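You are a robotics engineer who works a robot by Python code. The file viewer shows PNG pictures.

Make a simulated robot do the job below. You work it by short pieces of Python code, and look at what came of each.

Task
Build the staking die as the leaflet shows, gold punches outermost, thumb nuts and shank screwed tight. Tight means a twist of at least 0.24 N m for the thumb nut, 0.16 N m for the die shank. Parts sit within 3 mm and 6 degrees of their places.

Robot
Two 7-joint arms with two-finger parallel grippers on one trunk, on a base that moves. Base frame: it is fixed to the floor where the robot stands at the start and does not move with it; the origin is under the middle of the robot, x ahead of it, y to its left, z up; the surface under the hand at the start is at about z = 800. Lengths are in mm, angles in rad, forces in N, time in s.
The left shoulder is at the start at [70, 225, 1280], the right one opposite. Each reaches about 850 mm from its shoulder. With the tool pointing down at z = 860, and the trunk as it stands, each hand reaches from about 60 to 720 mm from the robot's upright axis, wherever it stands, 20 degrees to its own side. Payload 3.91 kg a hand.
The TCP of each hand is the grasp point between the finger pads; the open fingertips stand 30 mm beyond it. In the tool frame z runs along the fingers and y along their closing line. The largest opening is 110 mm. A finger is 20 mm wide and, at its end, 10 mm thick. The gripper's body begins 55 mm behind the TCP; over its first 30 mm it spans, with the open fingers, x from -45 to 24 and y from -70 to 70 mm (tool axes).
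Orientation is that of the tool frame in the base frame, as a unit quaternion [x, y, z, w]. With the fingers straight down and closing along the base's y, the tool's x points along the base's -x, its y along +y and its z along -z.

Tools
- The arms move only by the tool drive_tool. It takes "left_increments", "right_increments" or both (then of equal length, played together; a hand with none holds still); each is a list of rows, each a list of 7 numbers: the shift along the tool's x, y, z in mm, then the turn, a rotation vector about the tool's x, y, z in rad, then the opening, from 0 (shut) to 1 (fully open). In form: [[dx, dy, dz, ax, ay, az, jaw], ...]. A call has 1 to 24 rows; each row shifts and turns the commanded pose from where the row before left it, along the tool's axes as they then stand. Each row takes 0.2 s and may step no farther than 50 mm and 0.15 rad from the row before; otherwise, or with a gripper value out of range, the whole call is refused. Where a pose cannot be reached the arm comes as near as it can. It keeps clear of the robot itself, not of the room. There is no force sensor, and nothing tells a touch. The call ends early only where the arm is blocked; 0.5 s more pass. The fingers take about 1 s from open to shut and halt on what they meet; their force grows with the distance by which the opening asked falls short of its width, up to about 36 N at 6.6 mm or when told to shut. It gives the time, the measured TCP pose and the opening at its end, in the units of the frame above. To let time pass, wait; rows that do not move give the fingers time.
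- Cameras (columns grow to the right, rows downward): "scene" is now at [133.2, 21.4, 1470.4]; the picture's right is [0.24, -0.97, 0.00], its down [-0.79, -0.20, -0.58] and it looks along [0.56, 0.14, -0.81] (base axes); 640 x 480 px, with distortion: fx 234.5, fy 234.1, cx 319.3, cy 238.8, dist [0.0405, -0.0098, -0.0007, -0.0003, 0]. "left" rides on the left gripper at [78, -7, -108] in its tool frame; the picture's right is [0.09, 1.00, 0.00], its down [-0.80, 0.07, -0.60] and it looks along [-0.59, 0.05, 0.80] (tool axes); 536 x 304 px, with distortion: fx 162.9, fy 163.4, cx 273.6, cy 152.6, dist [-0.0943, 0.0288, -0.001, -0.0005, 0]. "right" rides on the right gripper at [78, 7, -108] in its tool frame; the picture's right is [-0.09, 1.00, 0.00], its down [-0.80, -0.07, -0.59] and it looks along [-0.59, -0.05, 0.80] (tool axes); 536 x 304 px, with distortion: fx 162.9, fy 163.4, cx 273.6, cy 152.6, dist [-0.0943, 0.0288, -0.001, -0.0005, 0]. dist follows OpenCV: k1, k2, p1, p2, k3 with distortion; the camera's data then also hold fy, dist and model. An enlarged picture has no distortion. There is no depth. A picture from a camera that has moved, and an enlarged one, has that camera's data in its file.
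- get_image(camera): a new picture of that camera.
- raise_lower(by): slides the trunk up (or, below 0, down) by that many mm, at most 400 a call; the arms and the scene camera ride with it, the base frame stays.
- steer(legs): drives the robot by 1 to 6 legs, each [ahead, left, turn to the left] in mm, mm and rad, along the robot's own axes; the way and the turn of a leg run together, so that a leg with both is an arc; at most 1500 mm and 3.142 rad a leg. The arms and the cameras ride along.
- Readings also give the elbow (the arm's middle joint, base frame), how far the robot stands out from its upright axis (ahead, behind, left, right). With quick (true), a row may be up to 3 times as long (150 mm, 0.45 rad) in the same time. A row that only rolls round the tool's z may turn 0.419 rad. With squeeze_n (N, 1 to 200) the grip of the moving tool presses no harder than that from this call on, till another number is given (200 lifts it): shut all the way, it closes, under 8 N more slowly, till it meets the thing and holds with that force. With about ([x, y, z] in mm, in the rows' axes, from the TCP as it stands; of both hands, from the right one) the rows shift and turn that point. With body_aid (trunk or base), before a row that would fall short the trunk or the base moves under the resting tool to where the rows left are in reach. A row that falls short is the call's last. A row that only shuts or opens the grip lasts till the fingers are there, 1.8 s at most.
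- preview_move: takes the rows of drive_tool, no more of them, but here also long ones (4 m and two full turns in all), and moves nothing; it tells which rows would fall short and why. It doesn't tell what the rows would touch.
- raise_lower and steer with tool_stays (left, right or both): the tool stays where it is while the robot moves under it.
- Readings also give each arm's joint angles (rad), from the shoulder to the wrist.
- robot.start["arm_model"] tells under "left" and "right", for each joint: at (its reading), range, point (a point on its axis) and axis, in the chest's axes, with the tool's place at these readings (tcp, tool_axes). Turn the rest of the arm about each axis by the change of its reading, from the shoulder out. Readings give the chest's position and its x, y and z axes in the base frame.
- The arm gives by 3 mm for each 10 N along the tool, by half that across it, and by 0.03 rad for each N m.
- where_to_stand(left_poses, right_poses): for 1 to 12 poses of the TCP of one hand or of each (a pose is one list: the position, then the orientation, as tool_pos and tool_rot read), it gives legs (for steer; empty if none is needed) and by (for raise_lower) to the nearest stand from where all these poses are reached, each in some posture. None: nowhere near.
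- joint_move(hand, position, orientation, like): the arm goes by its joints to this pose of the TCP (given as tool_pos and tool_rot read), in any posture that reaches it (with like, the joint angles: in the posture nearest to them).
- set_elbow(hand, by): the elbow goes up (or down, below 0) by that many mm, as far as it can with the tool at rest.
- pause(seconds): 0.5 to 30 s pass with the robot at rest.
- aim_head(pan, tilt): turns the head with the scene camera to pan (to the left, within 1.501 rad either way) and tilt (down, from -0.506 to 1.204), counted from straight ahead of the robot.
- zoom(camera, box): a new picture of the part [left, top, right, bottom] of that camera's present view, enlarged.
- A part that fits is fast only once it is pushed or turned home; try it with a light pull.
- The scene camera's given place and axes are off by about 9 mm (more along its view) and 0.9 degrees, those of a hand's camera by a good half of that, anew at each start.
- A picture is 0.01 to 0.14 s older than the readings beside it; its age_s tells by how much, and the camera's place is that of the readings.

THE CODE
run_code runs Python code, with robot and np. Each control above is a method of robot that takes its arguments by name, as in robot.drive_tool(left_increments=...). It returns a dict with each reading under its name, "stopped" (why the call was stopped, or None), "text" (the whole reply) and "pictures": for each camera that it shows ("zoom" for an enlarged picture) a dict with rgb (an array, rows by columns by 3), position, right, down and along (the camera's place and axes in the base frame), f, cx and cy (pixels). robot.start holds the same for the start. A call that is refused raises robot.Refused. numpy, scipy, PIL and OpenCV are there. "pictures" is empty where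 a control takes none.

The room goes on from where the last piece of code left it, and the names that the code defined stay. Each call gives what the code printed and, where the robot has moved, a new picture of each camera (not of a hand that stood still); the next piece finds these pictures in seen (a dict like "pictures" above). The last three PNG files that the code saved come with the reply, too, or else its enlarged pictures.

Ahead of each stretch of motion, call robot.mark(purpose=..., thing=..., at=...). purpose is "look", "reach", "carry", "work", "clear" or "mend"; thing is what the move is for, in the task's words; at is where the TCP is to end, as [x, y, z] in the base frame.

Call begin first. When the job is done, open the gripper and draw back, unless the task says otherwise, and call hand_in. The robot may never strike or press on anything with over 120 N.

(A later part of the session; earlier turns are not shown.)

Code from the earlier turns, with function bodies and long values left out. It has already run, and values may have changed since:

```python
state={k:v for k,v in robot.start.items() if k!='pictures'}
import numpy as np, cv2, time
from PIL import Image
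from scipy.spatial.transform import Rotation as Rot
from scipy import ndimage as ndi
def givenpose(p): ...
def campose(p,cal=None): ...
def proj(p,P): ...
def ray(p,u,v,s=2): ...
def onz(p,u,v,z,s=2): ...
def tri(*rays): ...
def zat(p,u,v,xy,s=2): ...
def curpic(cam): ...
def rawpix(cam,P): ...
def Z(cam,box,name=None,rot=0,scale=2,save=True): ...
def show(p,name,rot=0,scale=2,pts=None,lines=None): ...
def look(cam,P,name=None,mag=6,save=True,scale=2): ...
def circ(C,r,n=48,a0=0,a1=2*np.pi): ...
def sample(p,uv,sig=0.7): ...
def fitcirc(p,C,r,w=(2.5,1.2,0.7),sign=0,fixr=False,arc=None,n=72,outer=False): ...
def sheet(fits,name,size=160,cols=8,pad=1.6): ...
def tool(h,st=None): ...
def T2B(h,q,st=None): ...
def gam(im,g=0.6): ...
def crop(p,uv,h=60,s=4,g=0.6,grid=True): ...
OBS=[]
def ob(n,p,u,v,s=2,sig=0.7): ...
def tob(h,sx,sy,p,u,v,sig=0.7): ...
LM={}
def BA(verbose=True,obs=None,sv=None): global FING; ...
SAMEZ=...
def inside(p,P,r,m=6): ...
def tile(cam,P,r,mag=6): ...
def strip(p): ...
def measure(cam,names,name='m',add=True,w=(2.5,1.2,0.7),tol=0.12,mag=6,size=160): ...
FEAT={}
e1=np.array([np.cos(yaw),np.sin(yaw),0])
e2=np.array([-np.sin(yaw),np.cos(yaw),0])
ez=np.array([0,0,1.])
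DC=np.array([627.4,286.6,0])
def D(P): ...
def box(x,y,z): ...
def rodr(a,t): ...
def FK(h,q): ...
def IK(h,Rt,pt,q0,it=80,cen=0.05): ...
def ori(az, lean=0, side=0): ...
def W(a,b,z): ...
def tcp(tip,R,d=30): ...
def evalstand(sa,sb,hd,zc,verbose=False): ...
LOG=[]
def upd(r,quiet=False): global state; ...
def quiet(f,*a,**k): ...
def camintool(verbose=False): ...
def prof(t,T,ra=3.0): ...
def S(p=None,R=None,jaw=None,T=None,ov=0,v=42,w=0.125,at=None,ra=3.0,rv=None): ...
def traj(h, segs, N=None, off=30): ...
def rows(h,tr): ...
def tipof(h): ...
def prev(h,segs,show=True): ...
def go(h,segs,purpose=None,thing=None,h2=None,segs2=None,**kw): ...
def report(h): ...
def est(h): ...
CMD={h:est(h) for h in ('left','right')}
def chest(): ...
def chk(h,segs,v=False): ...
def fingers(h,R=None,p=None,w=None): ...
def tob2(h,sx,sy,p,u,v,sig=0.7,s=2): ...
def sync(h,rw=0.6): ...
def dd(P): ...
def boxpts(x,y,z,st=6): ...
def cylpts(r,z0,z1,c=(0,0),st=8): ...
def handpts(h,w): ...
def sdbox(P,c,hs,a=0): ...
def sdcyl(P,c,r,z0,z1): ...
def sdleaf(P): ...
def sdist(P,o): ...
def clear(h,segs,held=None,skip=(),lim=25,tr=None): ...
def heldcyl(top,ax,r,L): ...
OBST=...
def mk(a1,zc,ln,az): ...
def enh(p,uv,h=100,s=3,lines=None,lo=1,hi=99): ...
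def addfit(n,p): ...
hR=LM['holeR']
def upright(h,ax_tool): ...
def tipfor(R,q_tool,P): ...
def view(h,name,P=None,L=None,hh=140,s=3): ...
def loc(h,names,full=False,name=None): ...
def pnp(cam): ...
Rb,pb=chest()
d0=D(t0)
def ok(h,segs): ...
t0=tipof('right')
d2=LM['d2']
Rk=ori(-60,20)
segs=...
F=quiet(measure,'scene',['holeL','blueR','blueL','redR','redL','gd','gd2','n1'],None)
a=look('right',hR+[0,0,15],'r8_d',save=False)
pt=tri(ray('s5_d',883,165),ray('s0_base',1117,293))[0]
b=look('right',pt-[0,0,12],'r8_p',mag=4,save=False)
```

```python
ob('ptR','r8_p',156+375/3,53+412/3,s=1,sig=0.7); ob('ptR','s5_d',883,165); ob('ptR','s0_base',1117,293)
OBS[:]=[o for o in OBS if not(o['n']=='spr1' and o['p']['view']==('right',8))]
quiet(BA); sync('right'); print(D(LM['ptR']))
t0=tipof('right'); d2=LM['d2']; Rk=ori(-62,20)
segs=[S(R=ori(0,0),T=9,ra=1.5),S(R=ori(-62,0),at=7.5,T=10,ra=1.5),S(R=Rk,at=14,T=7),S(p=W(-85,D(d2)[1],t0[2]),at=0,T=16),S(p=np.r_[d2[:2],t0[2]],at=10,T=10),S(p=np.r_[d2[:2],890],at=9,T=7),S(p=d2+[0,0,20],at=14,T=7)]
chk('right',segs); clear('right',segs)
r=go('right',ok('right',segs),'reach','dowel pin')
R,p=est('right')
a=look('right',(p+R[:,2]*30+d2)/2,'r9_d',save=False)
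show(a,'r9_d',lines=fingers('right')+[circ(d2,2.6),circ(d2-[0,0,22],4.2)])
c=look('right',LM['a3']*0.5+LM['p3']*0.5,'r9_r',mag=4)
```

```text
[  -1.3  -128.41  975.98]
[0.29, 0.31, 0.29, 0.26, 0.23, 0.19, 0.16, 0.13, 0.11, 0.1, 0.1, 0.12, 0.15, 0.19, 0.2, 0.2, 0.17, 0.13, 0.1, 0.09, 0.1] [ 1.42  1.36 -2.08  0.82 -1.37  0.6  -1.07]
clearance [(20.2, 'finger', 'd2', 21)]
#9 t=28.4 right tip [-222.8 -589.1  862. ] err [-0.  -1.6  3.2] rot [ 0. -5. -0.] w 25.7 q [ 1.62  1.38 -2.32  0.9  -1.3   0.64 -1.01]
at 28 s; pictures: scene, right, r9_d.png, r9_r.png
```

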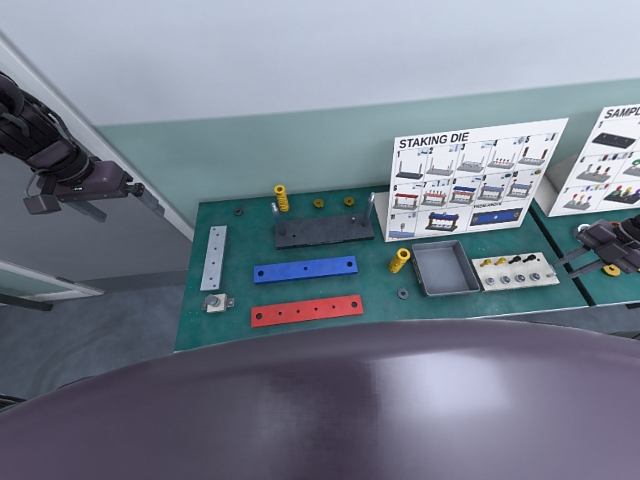

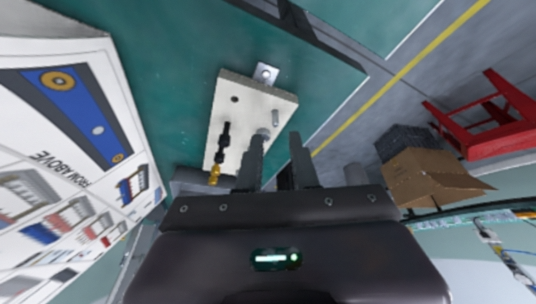

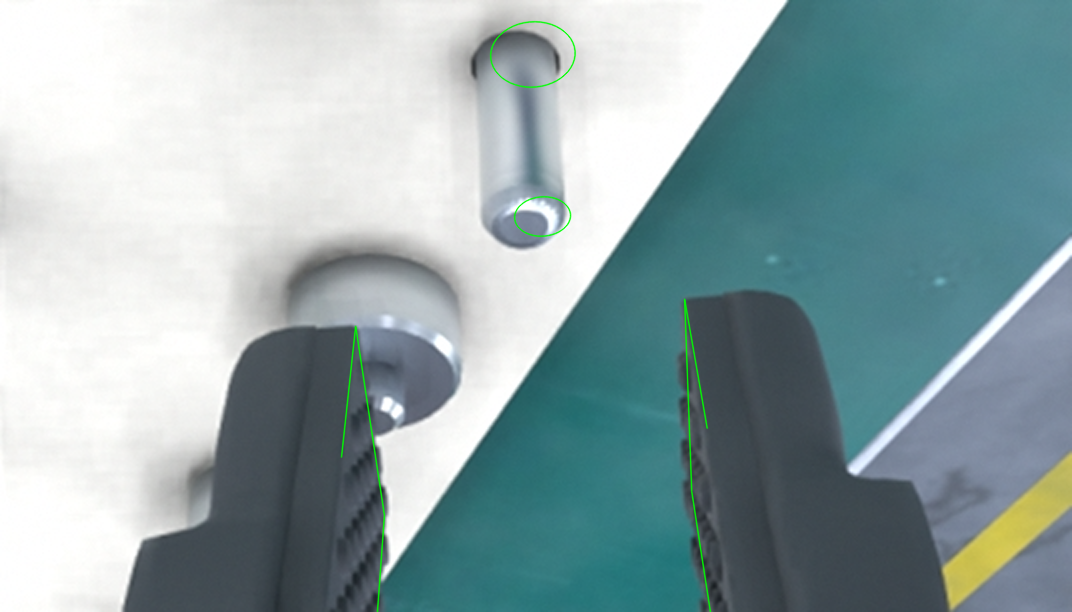

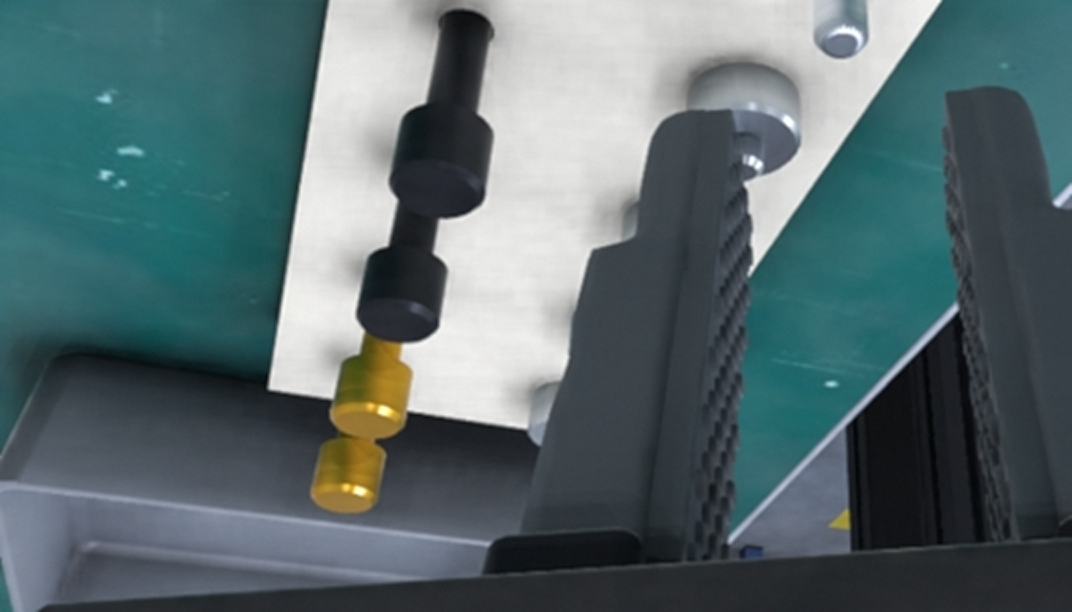

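```python
lib7=r'''
def fitcorner(p,C,da,db,L=(1.5,14),w=(3.5,1.2,0.7)):
    C=np.array(C,float)
    for ww in w:
        offs=[];meds=[]
        for d,nrm in ((da,db),(db,da)):
            ts=np.linspace(L[0]+(ww if ww>2 else 0),L[1],14); rs=np.linspace(ww,-ww,61)
            P=C+ts[:,None,None]*d+rs[None,:,None]*nrm
            I=sample(p,proj(p,P)); g=ndi.gaussian_filter1d(np.linalg.norm(np.gradient(I,axis=1),axis=2),1.0,axis=1)
            rr=[]
            for gi in g:
                pk=[j for j in range(1,60) if gi[j]>=gi[j-1] and gi[j]>=gi[j+1] and gi[j]>0.45*gi.max()]
                kk=pk[0] if pk else int(np.argmax(gi)); lo=hi=kk; m=gi[kk]*0.7
                while lo>0 and m<gi[lo-1]<=gi[lo]: lo-=1
                while hi<60 and m<gi[hi+1]<=gi[hi]: hi+=1
                wt=gi[lo:hi+1]-m+1e-9; rr.append((rs[lo:hi+1]*wt).sum()/wt.sum())
            o=np.median(rr); offs.append(o*nrm); meds.append(np.percentile(np.abs(rr-o),70))
        C=C+offs[0]+offs[1]
    return dict(C=C,r=5.,med=float(max(meds)),uv=proj(p,C),p=p,L=[np.linspace(C,C+12*da,8),np.linspace(C,C+12*db,8)])
def handmask(cam,P):
    # is the line of sight to P blocked by the camera's own fingers or body?
    R,p=est(cam); o=R.T@(campose(curpic(cam))[1]-p); q=R.T@(np.asarray(P,float)-p); w=state[cam+'_gripper_width']/2
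    X=o+np.linspace(0,1,400)[:,None]*(q-o); ay=np.abs(X[:,1])
    return bool((((np.abs(X[:,0])<12)&(X[:,2]<32)&(X[:,2]>-60)&(ay>w-2)&(ay<w+np.where(X[:,2]>10,12,18)))|((X[:,0]<26)&(X[:,0]>-26)&(X[:,2]<-53)&(X[:,2]>-95)&(ay<62))).any())
def measure(cam,names,name='m',add=True,w=(3.2,1.4,0.7),tol=0.12,mag=6,size=160):
    F=[]
    for n in names:
        ft=FEAT[n]; P=LM[n]
        if cam!='scene' and handmask(cam,P): continue
        o=campose(curpic(cam))[1]
        if (o-P)[2]/np.linalg.norm(o-P)<0.22: continue
        p=tile(cam,P,ft['r'],mag)
        if p is None: continue
        if 'da' in ft: f=fitcorner(p,P,ft['da'],ft['db']); f['r']=ft['r']
        else: f=fitcirc(p,P,ft['r'],w=ft.get('w',w),sign=ft.get('sign',0),outer=ft.get('outer',False),arc=ft.get('arc'))
        mmpx=np.linalg.norm(P-campose(p)[1])/p['f']
        ok=bool(f['med']<max(tol,0.45*mmpx) and abs(f['r']-ft['r'])<max(0.35,0.9*mmpx))
        f['name']=n+('' if ok else ' X'); f['ok']=ok; f['n']=n; F.append(f)
        print('%s %-7s'%(cam[0],n),D(f['C']),'d',(D(f['C'])-D(P))[:2],'r %.2f med %.2f'%(f['r'],f['med']),'' if ok else 'BAD')
        if ok and add:
            OBS[:]=[o for o in OBS if not(o['n']==n and o['p']['view']==p['view'])]
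            OBS.append(dict(n=n,p=strip(p),uv=f['uv'],sig=ft.get('sig',0.3)))
    if F and name: sheet(F,name,size=size)
    return F
def sheet(fits,name,size=160,cols=8,pad=1.6):
    T=[]
    for f in fits:
        p=f['p']; uv=f['uv']; h=max(np.abs(proj(p,circ(f['C'],f['r']))-uv).max()*pad,8); s=size/(2*h)
        M=np.array([[s,0,size/2-s*uv[0]],[0,s,size/2-s*uv[1]]])
        im=np.ascontiguousarray(gam(cv2.warpAffine(p['rgb'],M,(size,size),flags=cv2.INTER_CUBIC),0.7))
        for q in proj(p,np.vstack(f['L']) if 'L' in f else circ(f['C'],f['r'],24)):
            cv2.circle(im,tuple(np.round((M@np.r_[q,1])*16).astype(int).tolist()),16,(255,0,255) if 'L' in f else (0,255,0),-1,cv2.LINE_AA,4)
        cv2.putText(im,f.get('name',''),(2,12),0,0.4,(255,128,0),1)
        T.append(im)
    cols=min(cols,len(T))
    while len(T)%cols: T.append(np.zeros_like(T[0]))
    Image.fromarray(np.vstack([np.hstack(T[i:i+cols]) for i in range(0,len(T),cols)])).save(name+'.png')
'''
open('lib7.py','w').write(lib7); exec(lib7)
un=lambda v: v/np.linalg.norm(v)
ra=un(LM['c2']-LM['c3']); rb=np.cross(ez,ra)
LM['c1']=LM['c2']+LM['c4']-LM['c3']
for n,a_,b_ in (('c1',-ra,-rb),('c2',-ra,rb),('c3',ra,rb),('c4',ra,-rb)): FEAT[n]=dict(r=6,da=a_,db=b_,sig=0.4)
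LM['hd1']=np.r_[LM['d1_old'][:2],LM['c2'][2]]; FEAT['hd1']=dict(r=4.27,outer=True)
SAMEZ[3]+=['c1','hd1']
RK=['c1','c2','c3','c4','hd1']
F=measure('right',RK,'m1'); F=measure('scene',RK+['blueR','redR','holeL','blueL'],'m2')
ob('d2','r9_d',522,225,sig=0.8)
BA(1)
R,p=est('right'); print(D(p+R[:,2]*30),D(LM['d2']))
```

```text
r c1      [-151.01 -405.77  817.15] d [1.43 2.61] r 6.00 med 0.04 
r c2      [-152.8  -606.63  817.15] d [1.13 1.63] r 6.00 med 0.01 
r c3      [-243.08 -605.71  817.13] d [0.53 1.63] r 6.00 med 0.02 
r hd1     [-173.69 -586.3   817.15] d [1.04 1.89] r 4.38 med 0.01 
s c1      [-152.31 -408.34  817.15] d [0.14 0.04] r 6.00 med 0.10 
s c2      [-153.88 -608.39  817.15] d [ 0.05 -0.13] r 6.00 med 0.10 
s c3      [-243.93 -607.65  817.13] d [-0.32 -0.31] r 6.00 med 0.14 
s c4      [-242.28 -407.64  817.13] d [-0.15 -0.18] r 6.00 med 0.13 
s hd1     [-174.69 -588.2   817.15] d [ 0.05 -0.02] r 4.37 med 0.06 
s blueR   [-127.38  -60.24  821.18] d [-0.15 -0.04] r 8.46 med 0.05 
s redR    [-240.51  -54.38  811.25] d [-0.19  0.02] r 8.29 med 0.04 
s holeL   [-14.92  93.54 821.18] d [-0.25 -0.01] r 4.39 med 0.07 
s blueL   [-125.44  195.56  821.22] d [-0.24 -0.02] r 8.44 med 0.06 
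cost 65.6 n 243 FING [ 9.73  0.95 29.99]
scene [-6.52 -2.83  2.44] [ 0.73 -1.33  0.02] sd [0.69 0.77 0.67] [0.09 0.08 0.08]
left [-1.76 -0.26 -7.96] [-0.23  0.04 -0.55] sd [0.36 0.42 0.34] [0.13 0.11 0.06]
right [-3.54 -5.78 -8.21] [0.48 0.19 0.29] sd [0.22 0.3  0.34] [0.08 0.07 0.05]
('right', 8) [ 0.94 -0.05  0.43] [ 0.22 -1.57 -0.43] rms 0.06 8
('right', 9) [-0.61 -0.66 -0.29] [-0.49 -0.17  1.02] rms 0.56 5
('scene', 8) [-0.09 -0.07 -0.01] [-0.04 -0.21 -0.08] rms 0.07 8
('scene', 9) [-0.02 -0.12 -0.05] [ 0.27 -0.25 -0.11] rms 0.08 9
outl []
[-221.94 -586.88  861.07] [-222.54 -587.07  839.13]
at 28 s; pictures: m1.png, m2.png
```

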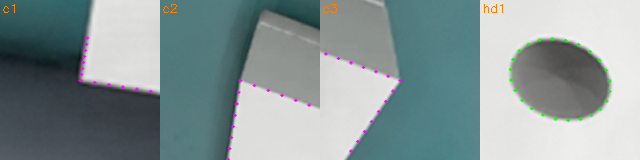

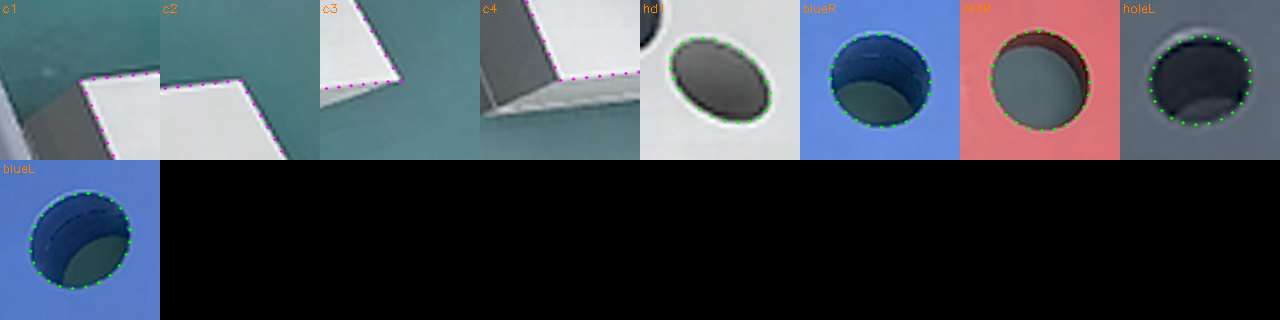

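```python
sync('right',1.0); d2=LM['d2']
r=go('right',[S(p=d2-[0,0,12.5],R=Rk,T=5,jaw=20),S(jaw=0,T=1)],'reach','dowel pin')
R,p=loc('right',RK)
HELD=dict(top=R.T@(d2-p),ax=R.T@ez); print(HELD)
a=view('right','r10_d',L=[circ(d2,2.6),circ(d2-[0,0,22],4.2)]+fingers('right'))
HELD['top'][1]=0; HELD['ax'][1]=0; HELD['ax']=un(HELD['ax']); HELD['bot']=HELD['top']-36*HELD['ax']
OBST.pop('d2'); sync('right',1.0)
t0=tipof('right'); hL=LM['holeL']; Rp=ori(-90,20); zc=945
segs=[S(p=t0+[0,0,40],T=4,ra=2),S(p=t0+[0,0,zc-t0[2]],at=3,T=7),S(p=W(-75,D(t0)[1],zc),at=3,T=8),S(p=W(-75,80,zc),at=4,T=18,ra=2.5),S(R=Rp,at=4,T=9)]
segs2=[S(p=np.r_[hL[:2],zc],T=6),S(p=hL+[0,0,35],at=0,T=7)]
chk('right',segs); clear('right',segs,heldcyl(HELD['top'],HELD['ax'],4,36)); prev('right',segs)
```

```text
#10 t=30.6 right tip [-222.2 -586.9  826.1] err [ 0.5  0.1 -0.5] rot [ 0.  4. -0.] w 6.6 q [ 1.34  1.3  -2.17  0.81 -1.2   0.7  -0.98]
pnp right [ 0.83 -0.46 -0.99] [-0.61  0.36  0.57] cost 1.7 4
loc ['c1', 'c2', 'c3', 'hd1'] bad [] tip [-223.14 -586.37  826.3 ] vs cmd [-0.59  0.7  -0.33] rot [ 0.7  4.2 -0.5]
{'top': array([-3.58, -0.16, 17.65]), 'ax': array([-0.34,  0.  , -0.94])}
[0.23, 0.17, 0.12, 0.09, 0.07, 0.04, 0.02, 0.03, 0.08, 0.15, 0.21, 0.26, 0.31, 0.35, 0.39, 0.42, 0.45, 0.47, 0.49, 0.51, 0.52, 0.53] [ 1.66  0.41 -1.89  1.83 -0.93  0.07  1.42]
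clearance [(-8.9, 'held', 'rack', 1), (3.4, 'held', 'table', 1), (7.1, 'finger', 'rack', 1), (14.2, 'finger', 'a4', 1), (17.3, 'held', 'p4', 6), (23.1, 'finger', 'table', 1), (24.7, 'held', 'a4', 3)]
22 rows, max step 54.1 0.081
[[-223, -586, 831], [-223, -586, 846], [-223, -586, 861], [-218, -586, 870], [-203, -578, 879], [-179, -552, 896], [-149, -511, 915], [-119, -468, 932], [-95, -425, 942], [-80, -382, 945], [-75, -339, 945], [-75, -296, 945], [-75, -253, 945], [-75, -210, 945], [-75, -167, 945], [-75, -124, 945], [-75, -81, 945], [-75, -38, 945], [-75, 5, 945], [-75, 46, 945], [-75, 71, 945], [-75, 80, 945]]
every row is in reach
at 31 s; pictures: scene, right, r10_d.png
```

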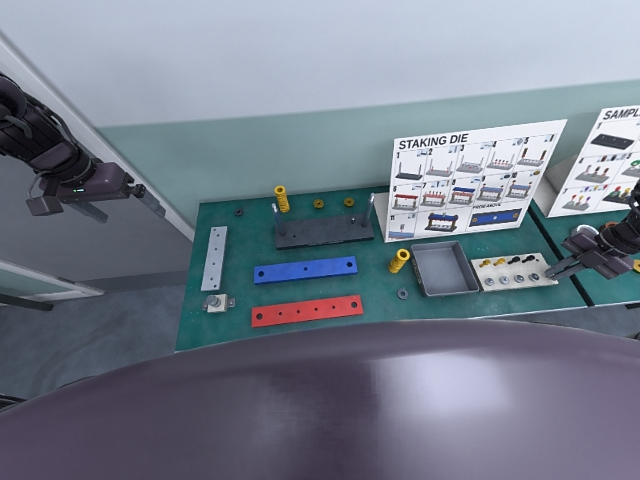

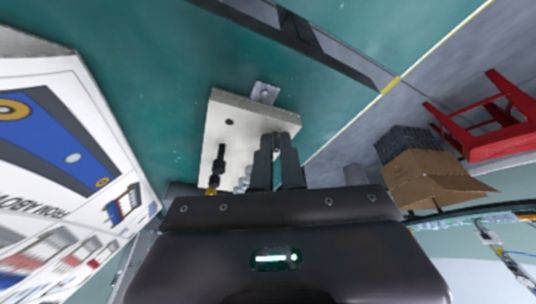

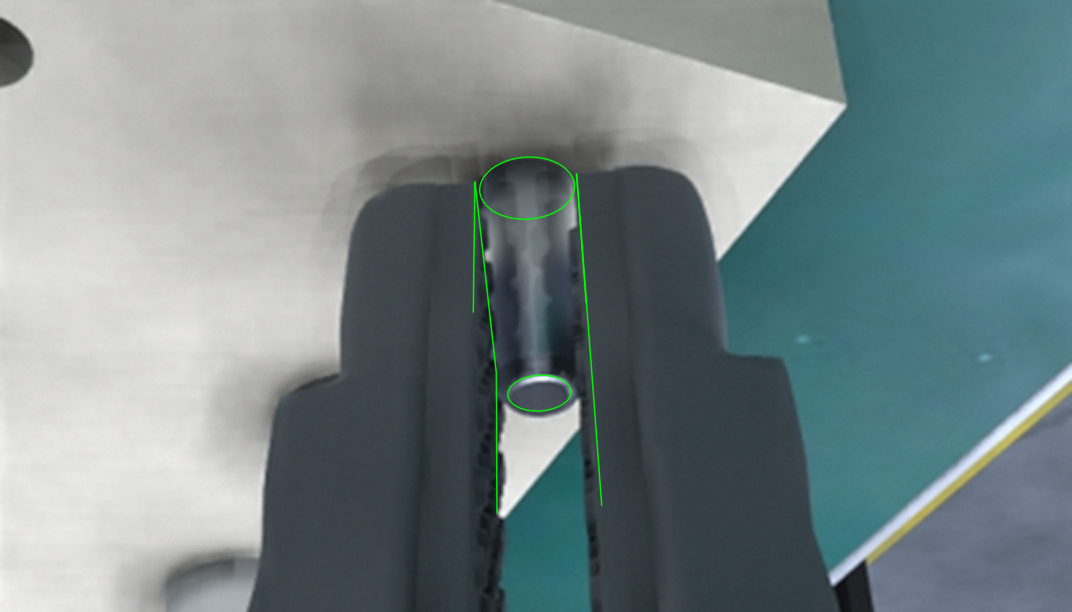

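```python
def fitv(h,segs):
    rw=np.array(rows(h,traj(h,segs))); return len(rw),np.linalg.norm(rw[:,:3],axis=1).max().round(1),np.linalg.norm(rw[:,3:6],axis=1).max().round(3)
zc=940; Ru=ori(-90,20)
tg=tipfor(Ru,HELD['bot'],hL+[0,0,11]); dg=D(tg)
segs=[S(p=t0+[0,0,40],T=4,ra=2),S(p=t0+[0,0,zc-t0[2]],at=3,T=7),S(p=W(-80,D(t0)[1],zc),at=3,T=10),S(p=W(-80,dg[1],zc),at=3.5,T=19.5,ra=3),S(R=Ru,at=4,T=9),S(p=np.r_[tg[:2],zc],at=17.5,T=6.5),S(p=tg,at=16,T=8)]
print(fitv('right',segs)); chk('right',segs); clear('right',segs,heldcyl(HELD['top'],HELD['ax'],4,36)); prev('right',segs)
```

```text
(24, np.float64(48.0), np.float64(0.081))
[0.23, 0.17, 0.12, 0.09, 0.06, 0.03, 0.0, 0.01, 0.05, 0.12, 0.19, 0.25, 0.3, 0.34, 0.37, 0.41, 0.44, 0.48, 0.51, 0.54, 0.56, 0.57, 0.58, 0.58] [ 1.43  0.26 -1.88  1.42 -0.89  0.06  1.15]
clearance [(-8.9, 'held', 'rack', 1), (3.4, 'held', 'table', 1), (7.1, 'finger', 'rack', 1), (11.4, 'held', 'base', 24), (11.7, 'body', 'postL', 23), (14.2, 'finger', 'a4', 1), (15.5, 'finger', 'postL', 24), (18.3, 'held', 'p4', 6), (23.1, 'finger', 'table', 1), (24.5, 'held', 'postL', 24), (24.7, 'held', 'a4', 3)]
24 rows, max step 48.0 0.081
[[-223, -586, 831], [-223, -586, 846], [-223, -586, 861], [-220, -585, 869], [-210, -571, 879], [-192, -543, 894], [-172, -504, 912], [-152, -463, 928], [-131, -421, 937], [-111, -380, 940], [-94, -339, 940], [-83, -297, 940], [-80, -256, 940], [-80, -215, 940], [-80, -174, 940], [-80, -132, 940], [-80, -91, 937], [-79, -50, 929], [-73, -9, 915], [-61, 33, 898], [-43, 67, 881], [-27, 88, 867], [-18, 95, 858], [-15, 95, 856]]
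every row is in reach
at 31 s; pictures: scene
```

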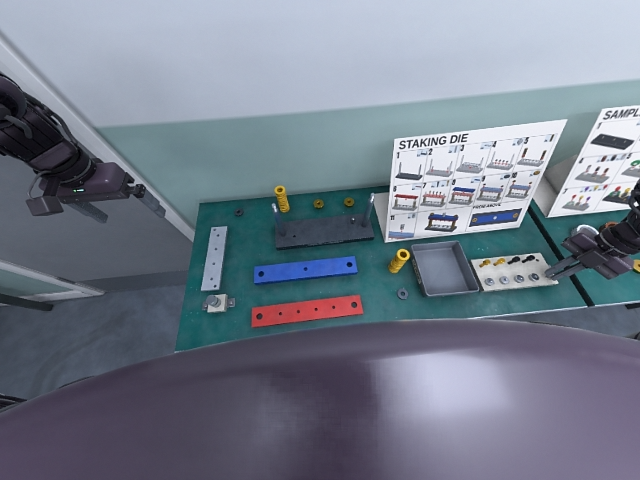

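```python
tg=tipfor(Ru,HELD['bot'],hL+[0,0,12])-2*e2; dg=D(tg)
segs=[S(p=t0+[0,0,40],T=4,ra=2),S(p=t0+[0,0,zc-t0[2]],at=3,T=7),S(p=W(-80,D(t0)[1],zc),at=3,T=10),S(p=W(-80,dg[1],zc),at=3.5,T=19.5,ra=3),S(R=ori(-75,12),at=3,T=5),S(R=Ru,at=10,T=7),S(p=np.r_[tg[:2],zc],at=17.5,T=6.5),S(p=tg,at=16,T=8)]
r=go('right',ok('right',segs),'carry','dowel pin')
DIE=['holeL','blueL','blueC','blueR','redL','redR','r1','r2','r3','r4','n1','n2','gd','gd2','g1','g4','w2','spr2']
R,p=loc('right',DIE,full=True,name='m1'); hL=LM['holeL']
top=R@HELD['top']+p; ax=R@HELD['ax']; print('bottom',D(R@HELD['bot']+p),'hole',D(hL),'ax',D(DC+ax*1000))
a=look('right',top-ax*25,'r11_e',save=False); b=look('scene',hL+[0,0,15],'s11_d',save=False)
L=[circ(top,2.6,16),circ(top-ax*34,4,24),circ(hL,4.2,24)]
Image.fromarray(np.hstack([enh(a,proj(a,top-ax*25),140,3,L),enh(b,proj(b,hL)-[0,15],42,10,L[1:3])])).save('f.png')
```

```text
#11 t=36.5 right tip [-16.1  93.1 856.3] err [-1.3  0.6 -0.3] rot [-4.  1.  1.] w 6.6 q [ 1.41  0.29 -1.85  1.46 -0.91  0.03  1.15]
loc ['holeL', 'blueL', 'blueC', 'redL', 'r1', 'r3'] bad ['r2', 'n1', 'w2'] tip [-15.78  94.1  855.32] vs cmd [-1.08  1.53 -1.25] rot [-3.7  1.5  0.4]
bottom [-15.83  93.06 832.15] hole [-14.38  93.73 821.61] ax [  2.06   6.45 999.98]
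at 37 s; pictures: scene, right, m1.png, f.png
```

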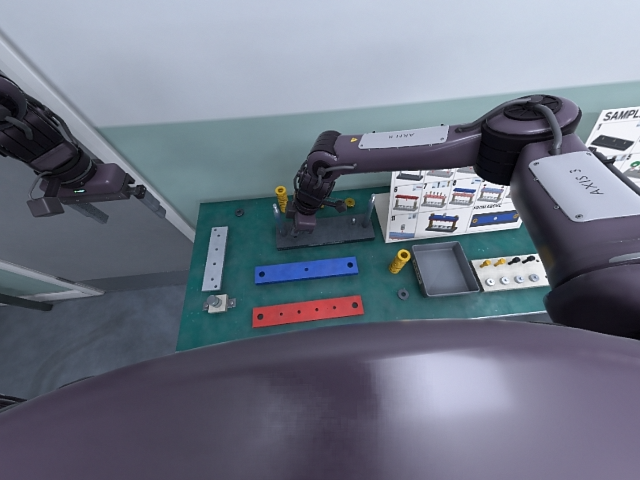

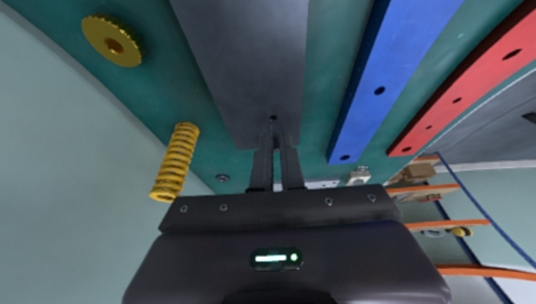

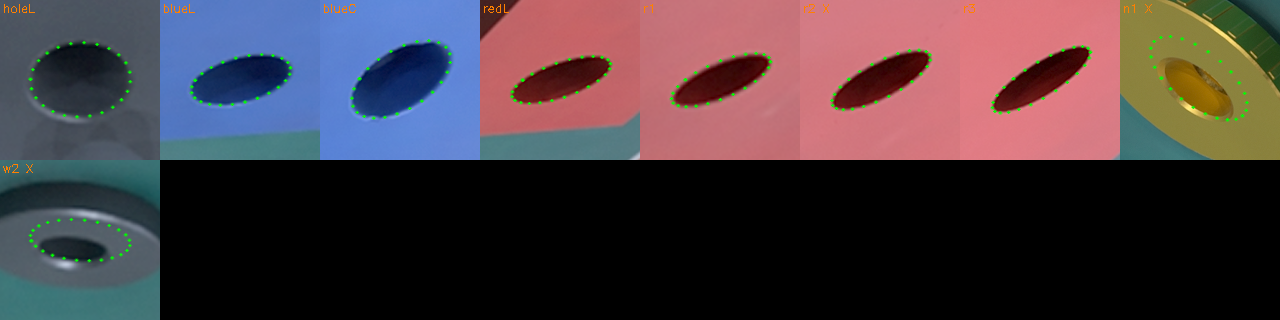

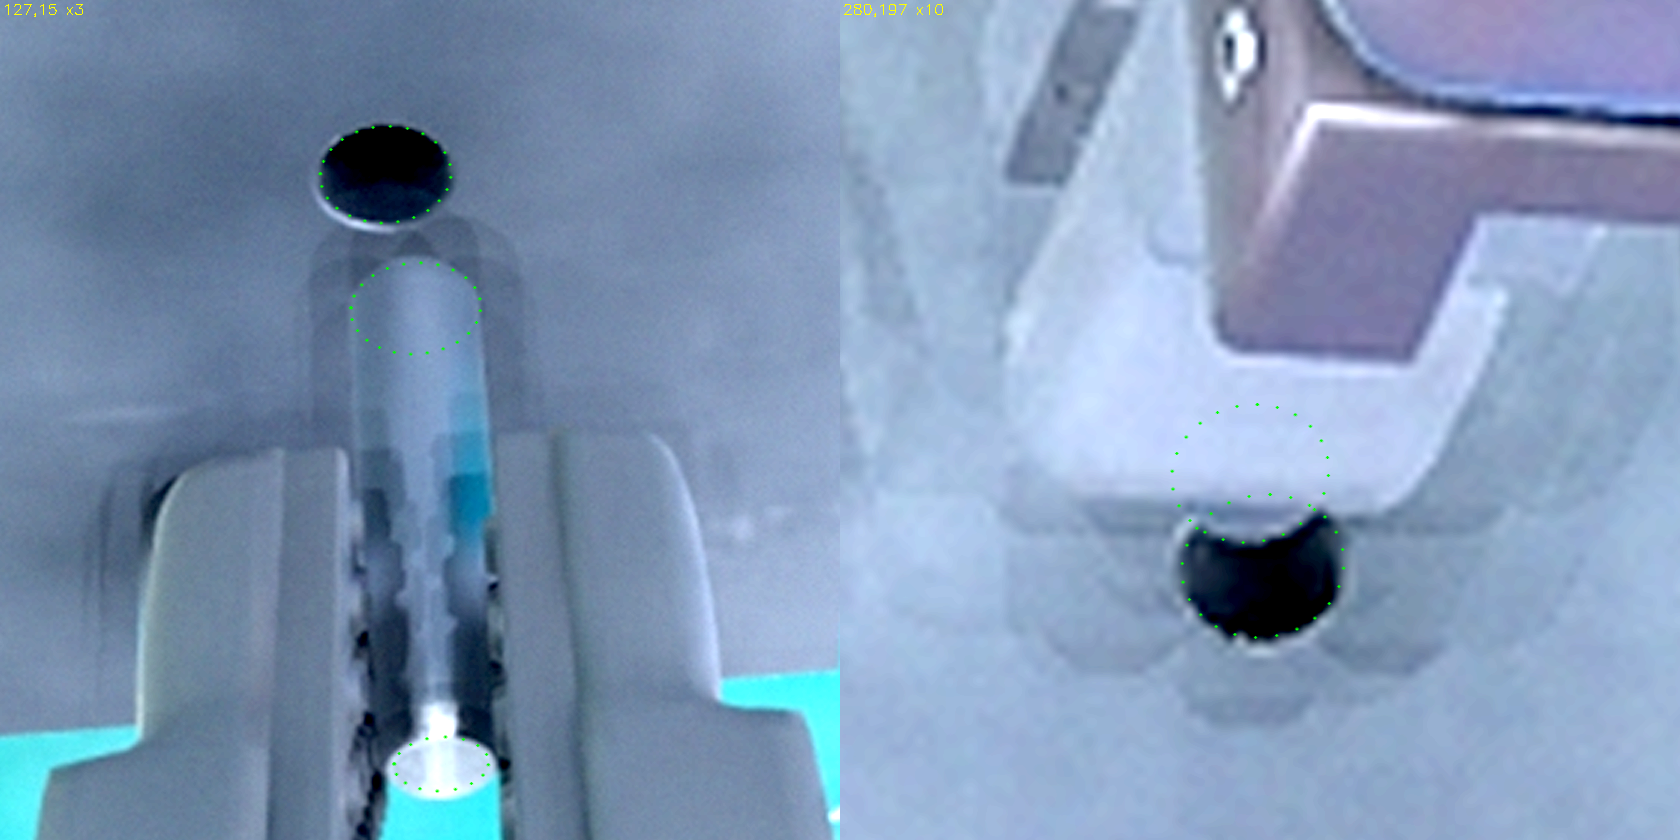

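```python
def zerr(h):
    R,p=tool(h); R2,p2=est(h); return ((p+R[:,2]*30)[2]+(p2+R2[:,2]*30)[2])/2-tipof(h)[2]
def insert(h,P,d1,d2,thing,up=3,bot=None,ax=None,T1=4,T2=4,lim=2.3):
    sync(h,1.0); bot=HELD['bot'] if bot is None else bot
    Ru=upright(h,HELD['ax'] if ax is None else ax)
    go(h,[S(p=tipfor(Ru,bot,P+[0,0,up]),R=Ru,T=3),S(p=tipfor(Ru,bot,P+[0,0,-d1]),T=T1,ra=1)],'carry',thing)
    z=zerr(h); print('zerr',round(z,2))
    if z>lim: print('NOT ENTERED'); return False
    if d2 is not None:
        go(h,[S(p=tipfor(Ru,bot,P+[0,0,-d2]),T=T2,ra=1)],'work',thing); print('zerr',round(zerr(h),2))
    return True
HELD['bot']=HELD['bot']+[0,0.15,0]
insert('right',hL,6,17.5,'dowel pin')
R,p=loc('right',['blueL','blueC','redL','r1','r3'])
top=R@HELD['top']+p; print('top',D(top))
a=view('right','r13_d',L=[circ(top,2.6),circ(hL,4.2)])
```

```text
#12 t=38.5 right tip [-15.9  94.7 837.6] err [-1.6  0.  -1.2] rot [ 3.  3. -1.] w 6.6 q [ 1.38  0.29 -1.87  1.42 -0.87  0.02  1.11]
zerr -1.05
#13 t=39.5 right tip [-14.9  93.4 832.1] err [-0.7 -1.5  4.8] rot [10.  2.  0.] w 6.6 q [ 1.36  0.28 -1.87  1.4  -0.86  0.02  1.1 ]
zerr 4.95
pnp right [-0.34 -0.71 -0.02] [ 0.16 -0.32  1.67] cost 0.7 3
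loc ['blueL', 'blueC', 'redL'] bad ['r1'] tip [-14.79  94.42 832.29] vs cmd [-0.56 -0.2   5.01] rot [ 9.1  0.7 -0.7]
top [-14.8   93.41 845.11]
at 40 s; pictures: scene, right, r13_d.png
```

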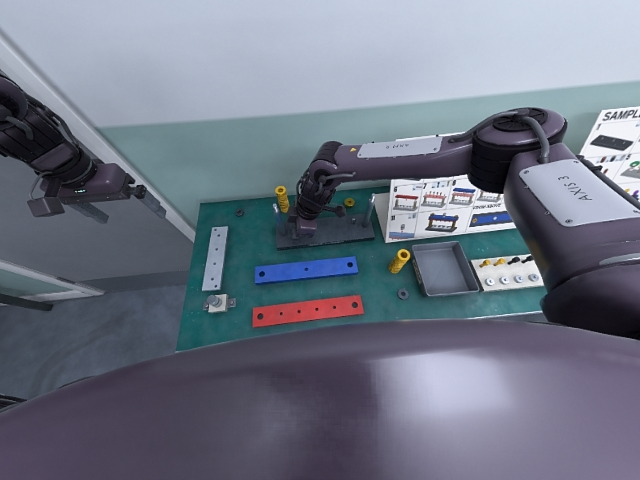

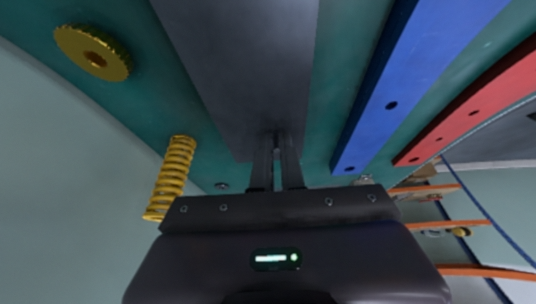

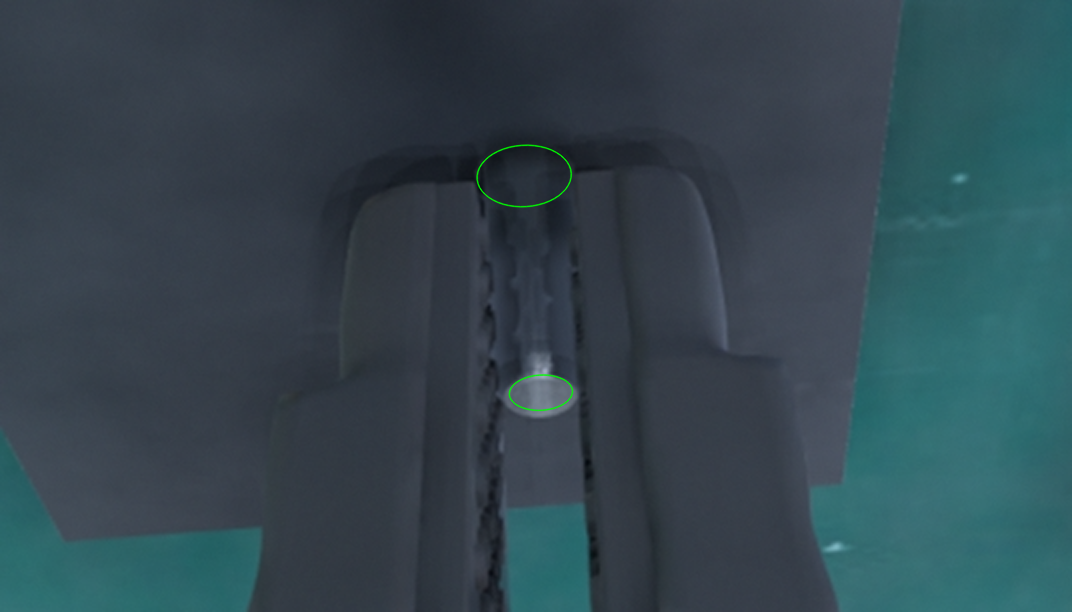

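```python
OBST['dowL']=('c',D(hL)[:2],4,820,845)
OBS[:]=[dict(o,n='d2_old') if o['n']=='d2' else o for o in OBS]; LM['d2_old']=LM.pop('d2'); SAMEZ[5]=['d1_old','d2_old']
LM['hd2']=np.r_[LM['d2_old'][:2],LM['c2'][2]]; FEAT['hd2']=dict(r=4.35,outer=True); FEAT['hd1']['r']=4.35; SAMEZ[3].append('hd2'); RK.append('hd2')
quiet(BA)
CMD['left']=est('left')
gc=(LM['gd']+LM['gd2'])/2; ga=un(LM['g1']-LM['g4']); gaz=np.degrees(np.arctan2(ga@e2,ga@e1)); print('grey',D(gc),gaz,np.linalg.norm(LM['gd']-LM['gd2']),np.linalg.norm(LM['holeL']-LM['holeR']))
Rg=ori(180+gaz,0)
def prevposes(h,poses):
    tr=[(R,tcp(p,R),60) for R,p in poses]
    print(robot.preview_move(**{h+'_increments':rows(h,tr)})['text'])
prevposes('left',[(Rg,gc+[0,0,40]),(Rg,gc-[0,0,6]),(Rg,gc+[0,0,80]),(ori(90,0),W(-90,100,900)),(ori(90,0),W(-90,0,880)),(ori(90,0),W(0,0,880)),(ori(90,0),W(0,0,822))])
Rb,pb=chest(); ql=np.array(state['left_joint angles'])
for zz in (60,150):
  for q0 in ([1.4,1.1,-2.0,1.7,-1.0,0.2,2.3],[0.4,1.5,-0.9,1.7,-1.0,0.2,2.3]):
    q,err,mg,P=IK('left',Rb.T@Rg,Rb.T@(tcp(gc+[0,0,zz],Rg)-pb),q0,it=100); print(q,err,mg,D(Rb@P[3]+pb))
    for a in np.linspace(0,1,7):
        R_,p_,P_,_=FK('left',ql+a*(q-ql)); R_=Rb@R_; print('   ',D(Rb@p_+pb+R_[:,2]*30).round(0),R_[:,2].round(2),D(Rb@P_[3]+pb).round(0))
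```

```text
grey [-46.58 337.99 809.77] -2.2538466448065186 189.61097511371133 189.62924152249312
left hand would fall short: row 2, 4, 5, 6, 7 (row 2: joint 1, 2 at its end (1 is at the shoulder); short by 33.0 mm and 0.0 rad; the last pose is in reach with the trunk moved by -350.0 mm; with body_aid the robot looks for a place from which the rows are in reach)
[ 1.59  0.98 -2.01  1.74 -1.15 -0.06  2.28] 1.858746179921157e-13 0.3140359453233508 [-243.69  508.43 1281.51]
    [ -44.  421. 1032.] [ 0. -0. -1.] [-305.  504. 1430.]
    [ -81.  514. 1022.] [ 0.07 -0.01 -1.  ] [-377.  541. 1406.]
    [-114.  528.  970.] [ 0.11 -0.1  -0.99] [-416.  563. 1350.]
    [-118.  475.  909.] [ 0.11 -0.23 -0.97] [-411.  570. 1287.]
    [-102.  395.  870.] [ 0.06 -0.29 -0.95] [-367.  561. 1245.]
    [-80. 337. 858.] [ 0.   -0.23 -0.97] [-303.  540. 1241.]
    [-47. 338. 870.] [ 0. -0. -1.] [-244.  508. 1282.]
[ 1.59  0.98 -2.01  1.74 -1.15 -0.06  2.28] 2.0173947557139546e-13 0.3111927111111068 [-243.95  508.61 1280.78]
    [ -44.  421. 1032.] [ 0. -0. -1.] [-305.  504. 1430.]
    [ -81.  514. 1022.] [ 0.07 -0.01 -1.  ] [-377.  541. 1406.]
    [-114.  528.  970.] [ 0.11 -0.1  -0.99] [-416.  563. 1350.]
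    [-119.  475.  909.] [ 0.11 -0.23 -0.97] [-411.  570. 1287.]
    [-102.  396.  870.] [ 0.06 -0.29 -0.95] [-367.  562. 1245.]
    [-80. 338. 858.] [ 0.   -0.23 -0.97] [-303.  540. 1241.]
    [-47. 338. 870.] [ 0. -0. -1.] [-244.  509. 1281.]
[ 1.94  1.   -2.15  1.87 -1.26  0.11  2.36] 1.5939356268040656e-13 0.2075657400143196 [-257.54  512.67 1339.16]
    [ -44.  421. 1032.] [ 0. -0. -1.] [-305.  504. 1430.]
    [ -85.  508. 1033.] [ 0.08 -0.03 -1.  ] [-384.  541. 1409.]
    [-114.  507.  990.] [ 0.13 -0.16 -0.98] [-424.  563. 1352.]
    [-110.  441.  946.] [ 0.13 -0.31 -0.94] [-414.  570. 1291.]
    [-91. 359. 928.] [ 0.08 -0.37 -0.93] [-363.  562. 1259.]
    [-72. 313. 933.] [ 0.01 -0.27 -0.96] [-300.  542. 1276.]
    [-47. 338. 960.] [ 0. -0. -1.] [-258.  513. 1339.]
[ 1.94  1.   -2.15  1.87 -1.26  0.11  2.36] 4.2352750549172174e-13 0.20751544947561218 [-257.54  512.67 1339.15]
    [ -44.  421. 1032.] [ 0. -0. -1.] [-305.  504. 1430.]
    [ -85.  508. 1033.] [ 0.08 -0.03 -1.  ] [-384.  541. 1409.]
    [-114.  507.  990.] [ 0.13 -0.16 -0.98] [-424.  563. 1352.]
    [-110.  441.  946.] [ 0.13 -0.31 -0.94] [-414.  570. 1291.]
    [-91. 359. 928.] [ 0.08 -0.37 -0.93] [-363.  562. 1259.]
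    [-72. 313. 933.] [ 0.01 -0.27 -0.96] [-300.  542. 1276.]
    [-47. 338. 960.] [ 0. -0. -1.] [-258.  513. 1339.]
at 40 s; pictures: scene
```

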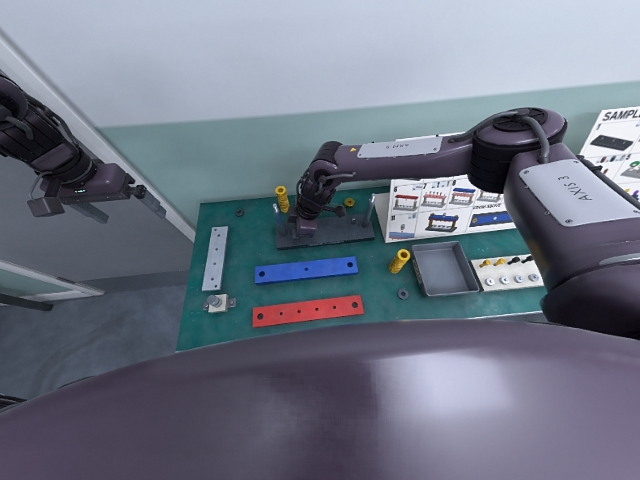

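```python
t0=tipof('right'); d0=D(t0); zc=935
Ra=ori(-85,8); a4=LM['a4']; da=D(a4)
segs=[S(p=t0+[0,0,5],T=1),S(jaw=36,T=1),S(p=t0+[0,0,40],T=3,ra=1),S(p=t0+[0,0,zc-t0[2]],at=4,T=6),S(p=W(-90,d0[1],zc),at=4,T=5,ra=2),S(p=W(-90,da[1],zc),at=5,T=18,ra=3),S(R=Ra,at=8,T=8),S(p=np.r_[a4[:2],zc],at=15,T=9),S(p=a4+[0,0,22],at=18,T=6)]
print(fitv('right',segs)); chk('right',segs); clear('right',segs); prev('right',segs)
```

```text
(24, np.float64(49.9), np.float64(0.046))
[0.59, 0.59, 0.57, 0.55, 0.54, 0.54, 0.52, 0.51, 0.5, 0.47, 0.43, 0.38, 0.33, 0.28, 0.23, 0.19, 0.15, 0.11, 0.1, 0.14, 0.22, 0.31, 0.38, 0.41] [ 1.05  1.7  -1.62  1.45 -1.06  0.26 -0.31]
clearance [(-0.8, 'finger', 'dowL', 1), (4.1, 'finger', 'base', 1), (10.1, 'finger', 'p4', 24), (11.9, 'body', 'postL', 5), (15.5, 'finger', 'postL', 5), (23.7, 'finger', 'p3', 23), (24.1, 'finger', 'table', 1)]
24 rows, max step 49.9 0.046
[[-14, 95, 832], [-14, 95, 832], [-14, 95, 841], [-14, 95, 859], [-21, 95, 871], [-39, 88, 882], [-65, 66, 901], [-84, 30, 920], [-90, -12, 931], [-90, -55, 935], [-90, -98, 935], [-90, -141, 935], [-90, -183, 935], [-90, -226, 935], [-90, -269, 935], [-94, -312, 935], [-105, -354, 935], [-123, -397, 935], [-145, -440, 931], [-167, -483, 917], [-189, -518, 895], [-208, -540, 873], [-219, -547, 860], [-222, -547, 855]]
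every row is in reach
at 40 s; pictures: scene
```

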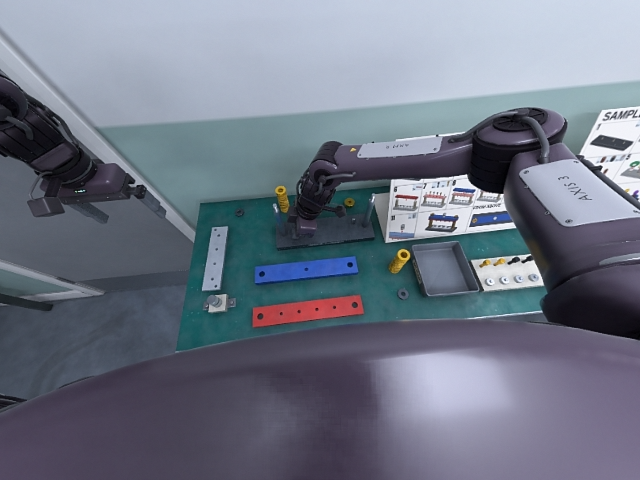

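```python
def trip(h,segs,more,step=3):
    tr=traj(h,segs); tr=tr[step-1::step]+([tr[-1]] if len(tr)%step else [])
    tr+=[(R,tcp(p,R),40) for R,p in more]
    print(len(tr),robot.preview_move(**{h+'_increments':rows(h,tr)})['text'])
for nm in ('a4','a3'):
  for az in (-85,-65):
    Ra=ori(az,8); a_=LM[nm]; da=D(a_)
    sg=[S(p=t0+[0,0,5],T=1),S(jaw=36,T=1),S(p=t0+[0,0,40],T=3,ra=1),S(p=t0+[0,0,zc-t0[2]],at=4,T=6),S(p=W(-90,d0[1],zc),at=4,T=5,ra=2),S(p=W(-90,da[1],zc),at=5,T=18,ra=3),S(R=Ra,at=8,T=8),S(p=np.r_[a_[:2],zc],at=15,T=9),S(p=a_+[0,0,24],at=18,T=6)]
    Rq=ori(-90,8)
    trip('right',sg,[(Ra,a_-[0,0,11]),(Ra,a_+[0,0,35]),(Ra,W(-150,da[1]+50,900)),(Ra,W(-80,-380,930)),(Rq,W(-80,-200,930)),(Rq,W(-75,-20,920)),(Rq,W(0,72,860)),(Rq,W(0,72,830))])
```

```text
16 every row is in reach
16 every row is in reach
16 every row is in reach
16 every row is in reach
at 40 s; pictures: scene
```

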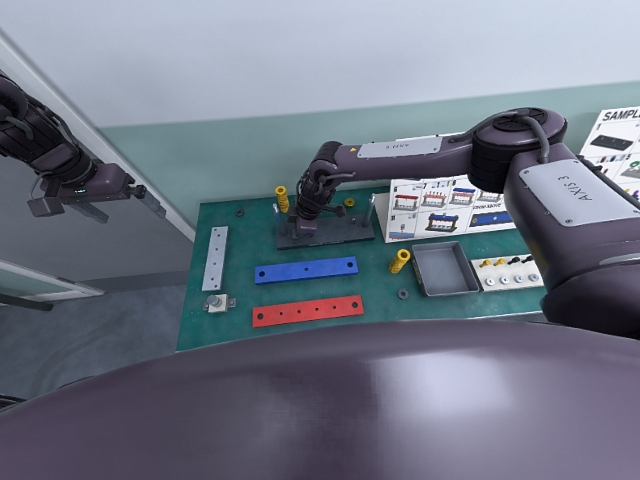

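```python
Ra=ori(-88,8); a4=LM['a4']; da=D(a4); zc=930
segs=[S(p=t0+[0,0,5],T=1),S(jaw=34,T=1),S(p=t0+[0,0,40],T=3,ra=1),S(p=t0+[0,0,zc-t0[2]],at=4,T=6),S(p=W(-90,d0[1],zc),at=4,T=5,ra=2),S(p=W(-90,da[1],zc),at=5,T=18.5,ra=3),S(R=Ra,at=8,T=8),S(p=np.r_[a4[:2],zc],at=15,T=9),S(p=a4+[0,0,28],at=18,T=6)]
print(fitv('right',segs)); clear('right',segs)
r=go('right',ok('right',segs),'reach','anvil')
Rb,pb=chest()
pg=tcp(gc+[0,0,75],Rg)
q,err,mg,P=IK('left',Rb.T@Rg,Rb.T@(pg-pb),[1.4,1.1,-2.0,1.7,-1.0,0.2,2.3],it=100)
robot.mark(purpose='reach',thing='grey die plate',at=[float(x) for x in pg])
r=upd(robot.joint_move(hand='left',position=[float(x) for x in pg],orientation=[float(x) for x in Rot.from_matrix(Rg).as_quat()],like=[float(x) for x in q]))
CMD['left']=(Rg,pg); report('left')
```

```text
(24, np.float64(49.2), np.float64(0.043))
clearance [(-0.8, 'finger', 'dowL', 1), (4.1, 'finger', 'base', 1), (11.9, 'body', 'postL', 5), (14.8, 'finger', 'p4', 24), (15.5, 'finger', 'postL', 5), (24.1, 'finger', 'table', 1)]
#14 t=47.4 right tip [-223.5 -550.3  856.9] err [-0.9 -3.5 -4.3] rot [ 1.  5. -2.] w 33.4 q [ 1.41  1.74 -1.87  1.46 -1.16  0.21 -0.31]
t 52.9 stopped None
#15 t=52.9 left tip [-46.6 337.9 884.1] err [ 0.  -0.1 -0.7] rot [ 0.  0. -0.] w 110.2 q [ 1.62  1.02 -1.96  1.79 -1.23 -0.05  2.29]
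at 53 s; pictures: scene, right, left
```

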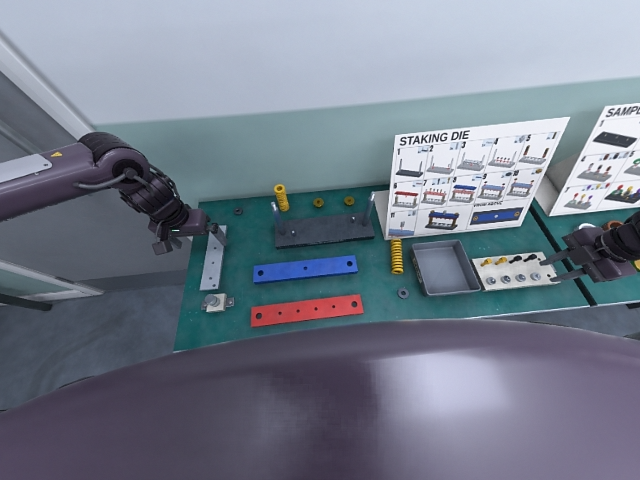

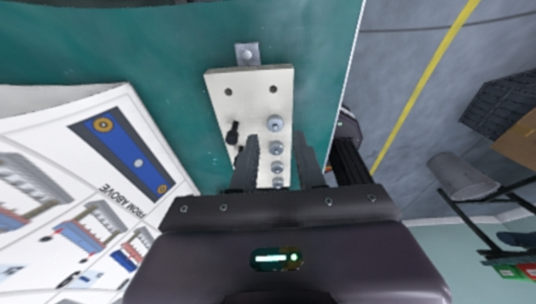

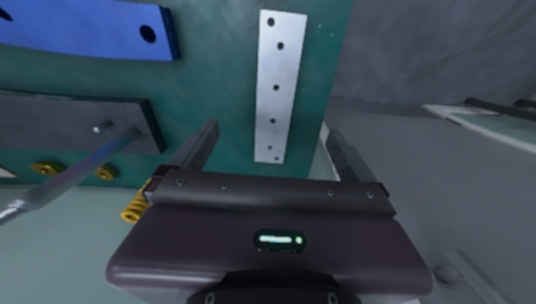

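```python
for i,s_ in LOG[-3:]: print(i,s_['text'],'\n')
a=look('scene',W(-110,-200,815),'s15_spr')
b=look('scene',W(0,0,830),'s15_die',mag=5)
```

```text
13 clock: 39.5
left_tool_pos: [524.6, 697.8, 1060.6]
left_tool_rot: [-0.076, 0.997, 0.0, -0.002]
left_gripper_width: 110.2
left_joint angles: [-0.599, 2.22, 0.368, 1.84, -1.103, 0.417, 2.253]
left_elbow: [248.5, 739.8, 1430.4]
right_tool_pos: [600.0, 366.1, 860.2]
right_tool_rot: [0.747, -0.64, -0.137, -0.117]
right_gripper_width: 6.6
right_joint angles: [1.363, 0.284, -1.869, 1.401, -0.86, 0.023, 1.1]
right_elbow: [528.3, 18.9, 1220.6]
right joints allow a turn about the tool's z of: [2.443, -4.538]
trunk travel left (down, up): [-780.0, 160.0]
robot x, y, heading: [133.0, 254.6, 0.147]
stands out: [536.0, 265.0, 541.0, 364.0]
chest position: [134.2, 257.2, 1285.7]
chest axes: [[0.9884, 0.1517, -0.0031], [-0.1517, 0.9884, -0.0014], [0.0028, 0.0019, 1.0]]
head pan, tilt: [-0.12, 1.098] 

14 clock: 47.4
left_tool_pos: [524.8, 697.1, 1059.2]
left_tool_rot: [-0.076, 0.997, 0.001, -0.003]
left_gripper_width: 110.2
left_joint angles: [-0.579, 2.227, 0.368, 1.834, -1.119, 0.436, 2.246]
left_elbow: [250.2, 737.2, 1424.2]
right_tool_pos: [491.7, -295.5, 886.6]
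right_tool_rot: [0.768, -0.637, -0.056, -0.043]
right_gripper_width: 33.4
right_joint angles: [1.414, 1.744, -1.873, 1.461, -1.164, 0.209, -0.309]
right_elbow: [249.0, -254.7, 1274.6]
right joints allow a turn about the tool's z of: [3.316, -2.618]
trunk travel left (down, up): [-769.0, 171.0]
robot x, y, heading: [133.0, 254.6, 0.147]
stands out: [509.0, 265.0, 537.0, 719.0]
chest position: [133.9, 254.5, 1273.5]
chest axes: [[0.9884, 0.1518, -0.0028], [-0.1518, 0.9884, 0.0009], [0.0029, -0.0005, 1.0]]
head pan, tilt: [-0.12, 1.098] 

15 clock: 52.9
left_tool_pos: [529.7, 613.4, 914.1]
left_tool_rot: [-0.057, 0.998, 0.0, 0.0]
left_gripper_width: 110.2
left_joint angles: [1.616, 1.023, -1.957, 1.794, -1.225, -0.052, 2.288]
left_elbow: [297.6, 758.2, 1279.6]
right_tool_pos: [492.2, -295.9, 887.8]
right_tool_rot: [0.768, -0.637, -0.056, -0.044]
right_gripper_width: 33.4
right_joint angles: [1.429, 1.742, -1.89, 1.457, -1.162, 0.208, -0.311]
right_elbow: [247.2, -257.8, 1273.6]
trunk travel left (down, up): [-769.0, 171.0]
robot x, y, heading: [133.0, 254.6, 0.147]
stands out: [506.0, 265.0, 545.0, 719.0]
chest position: [135.4, 253.2, 1276.5]
chest axes: [[0.9884, 0.1518, -0.0029], [-0.1518, 0.9884, 0.0011], [0.0031, -0.0007, 1.0]]
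head pan, tilt: [-0.12, 1.098]
at 53 s; pictures: s15_spr.png, s15_die.png
```

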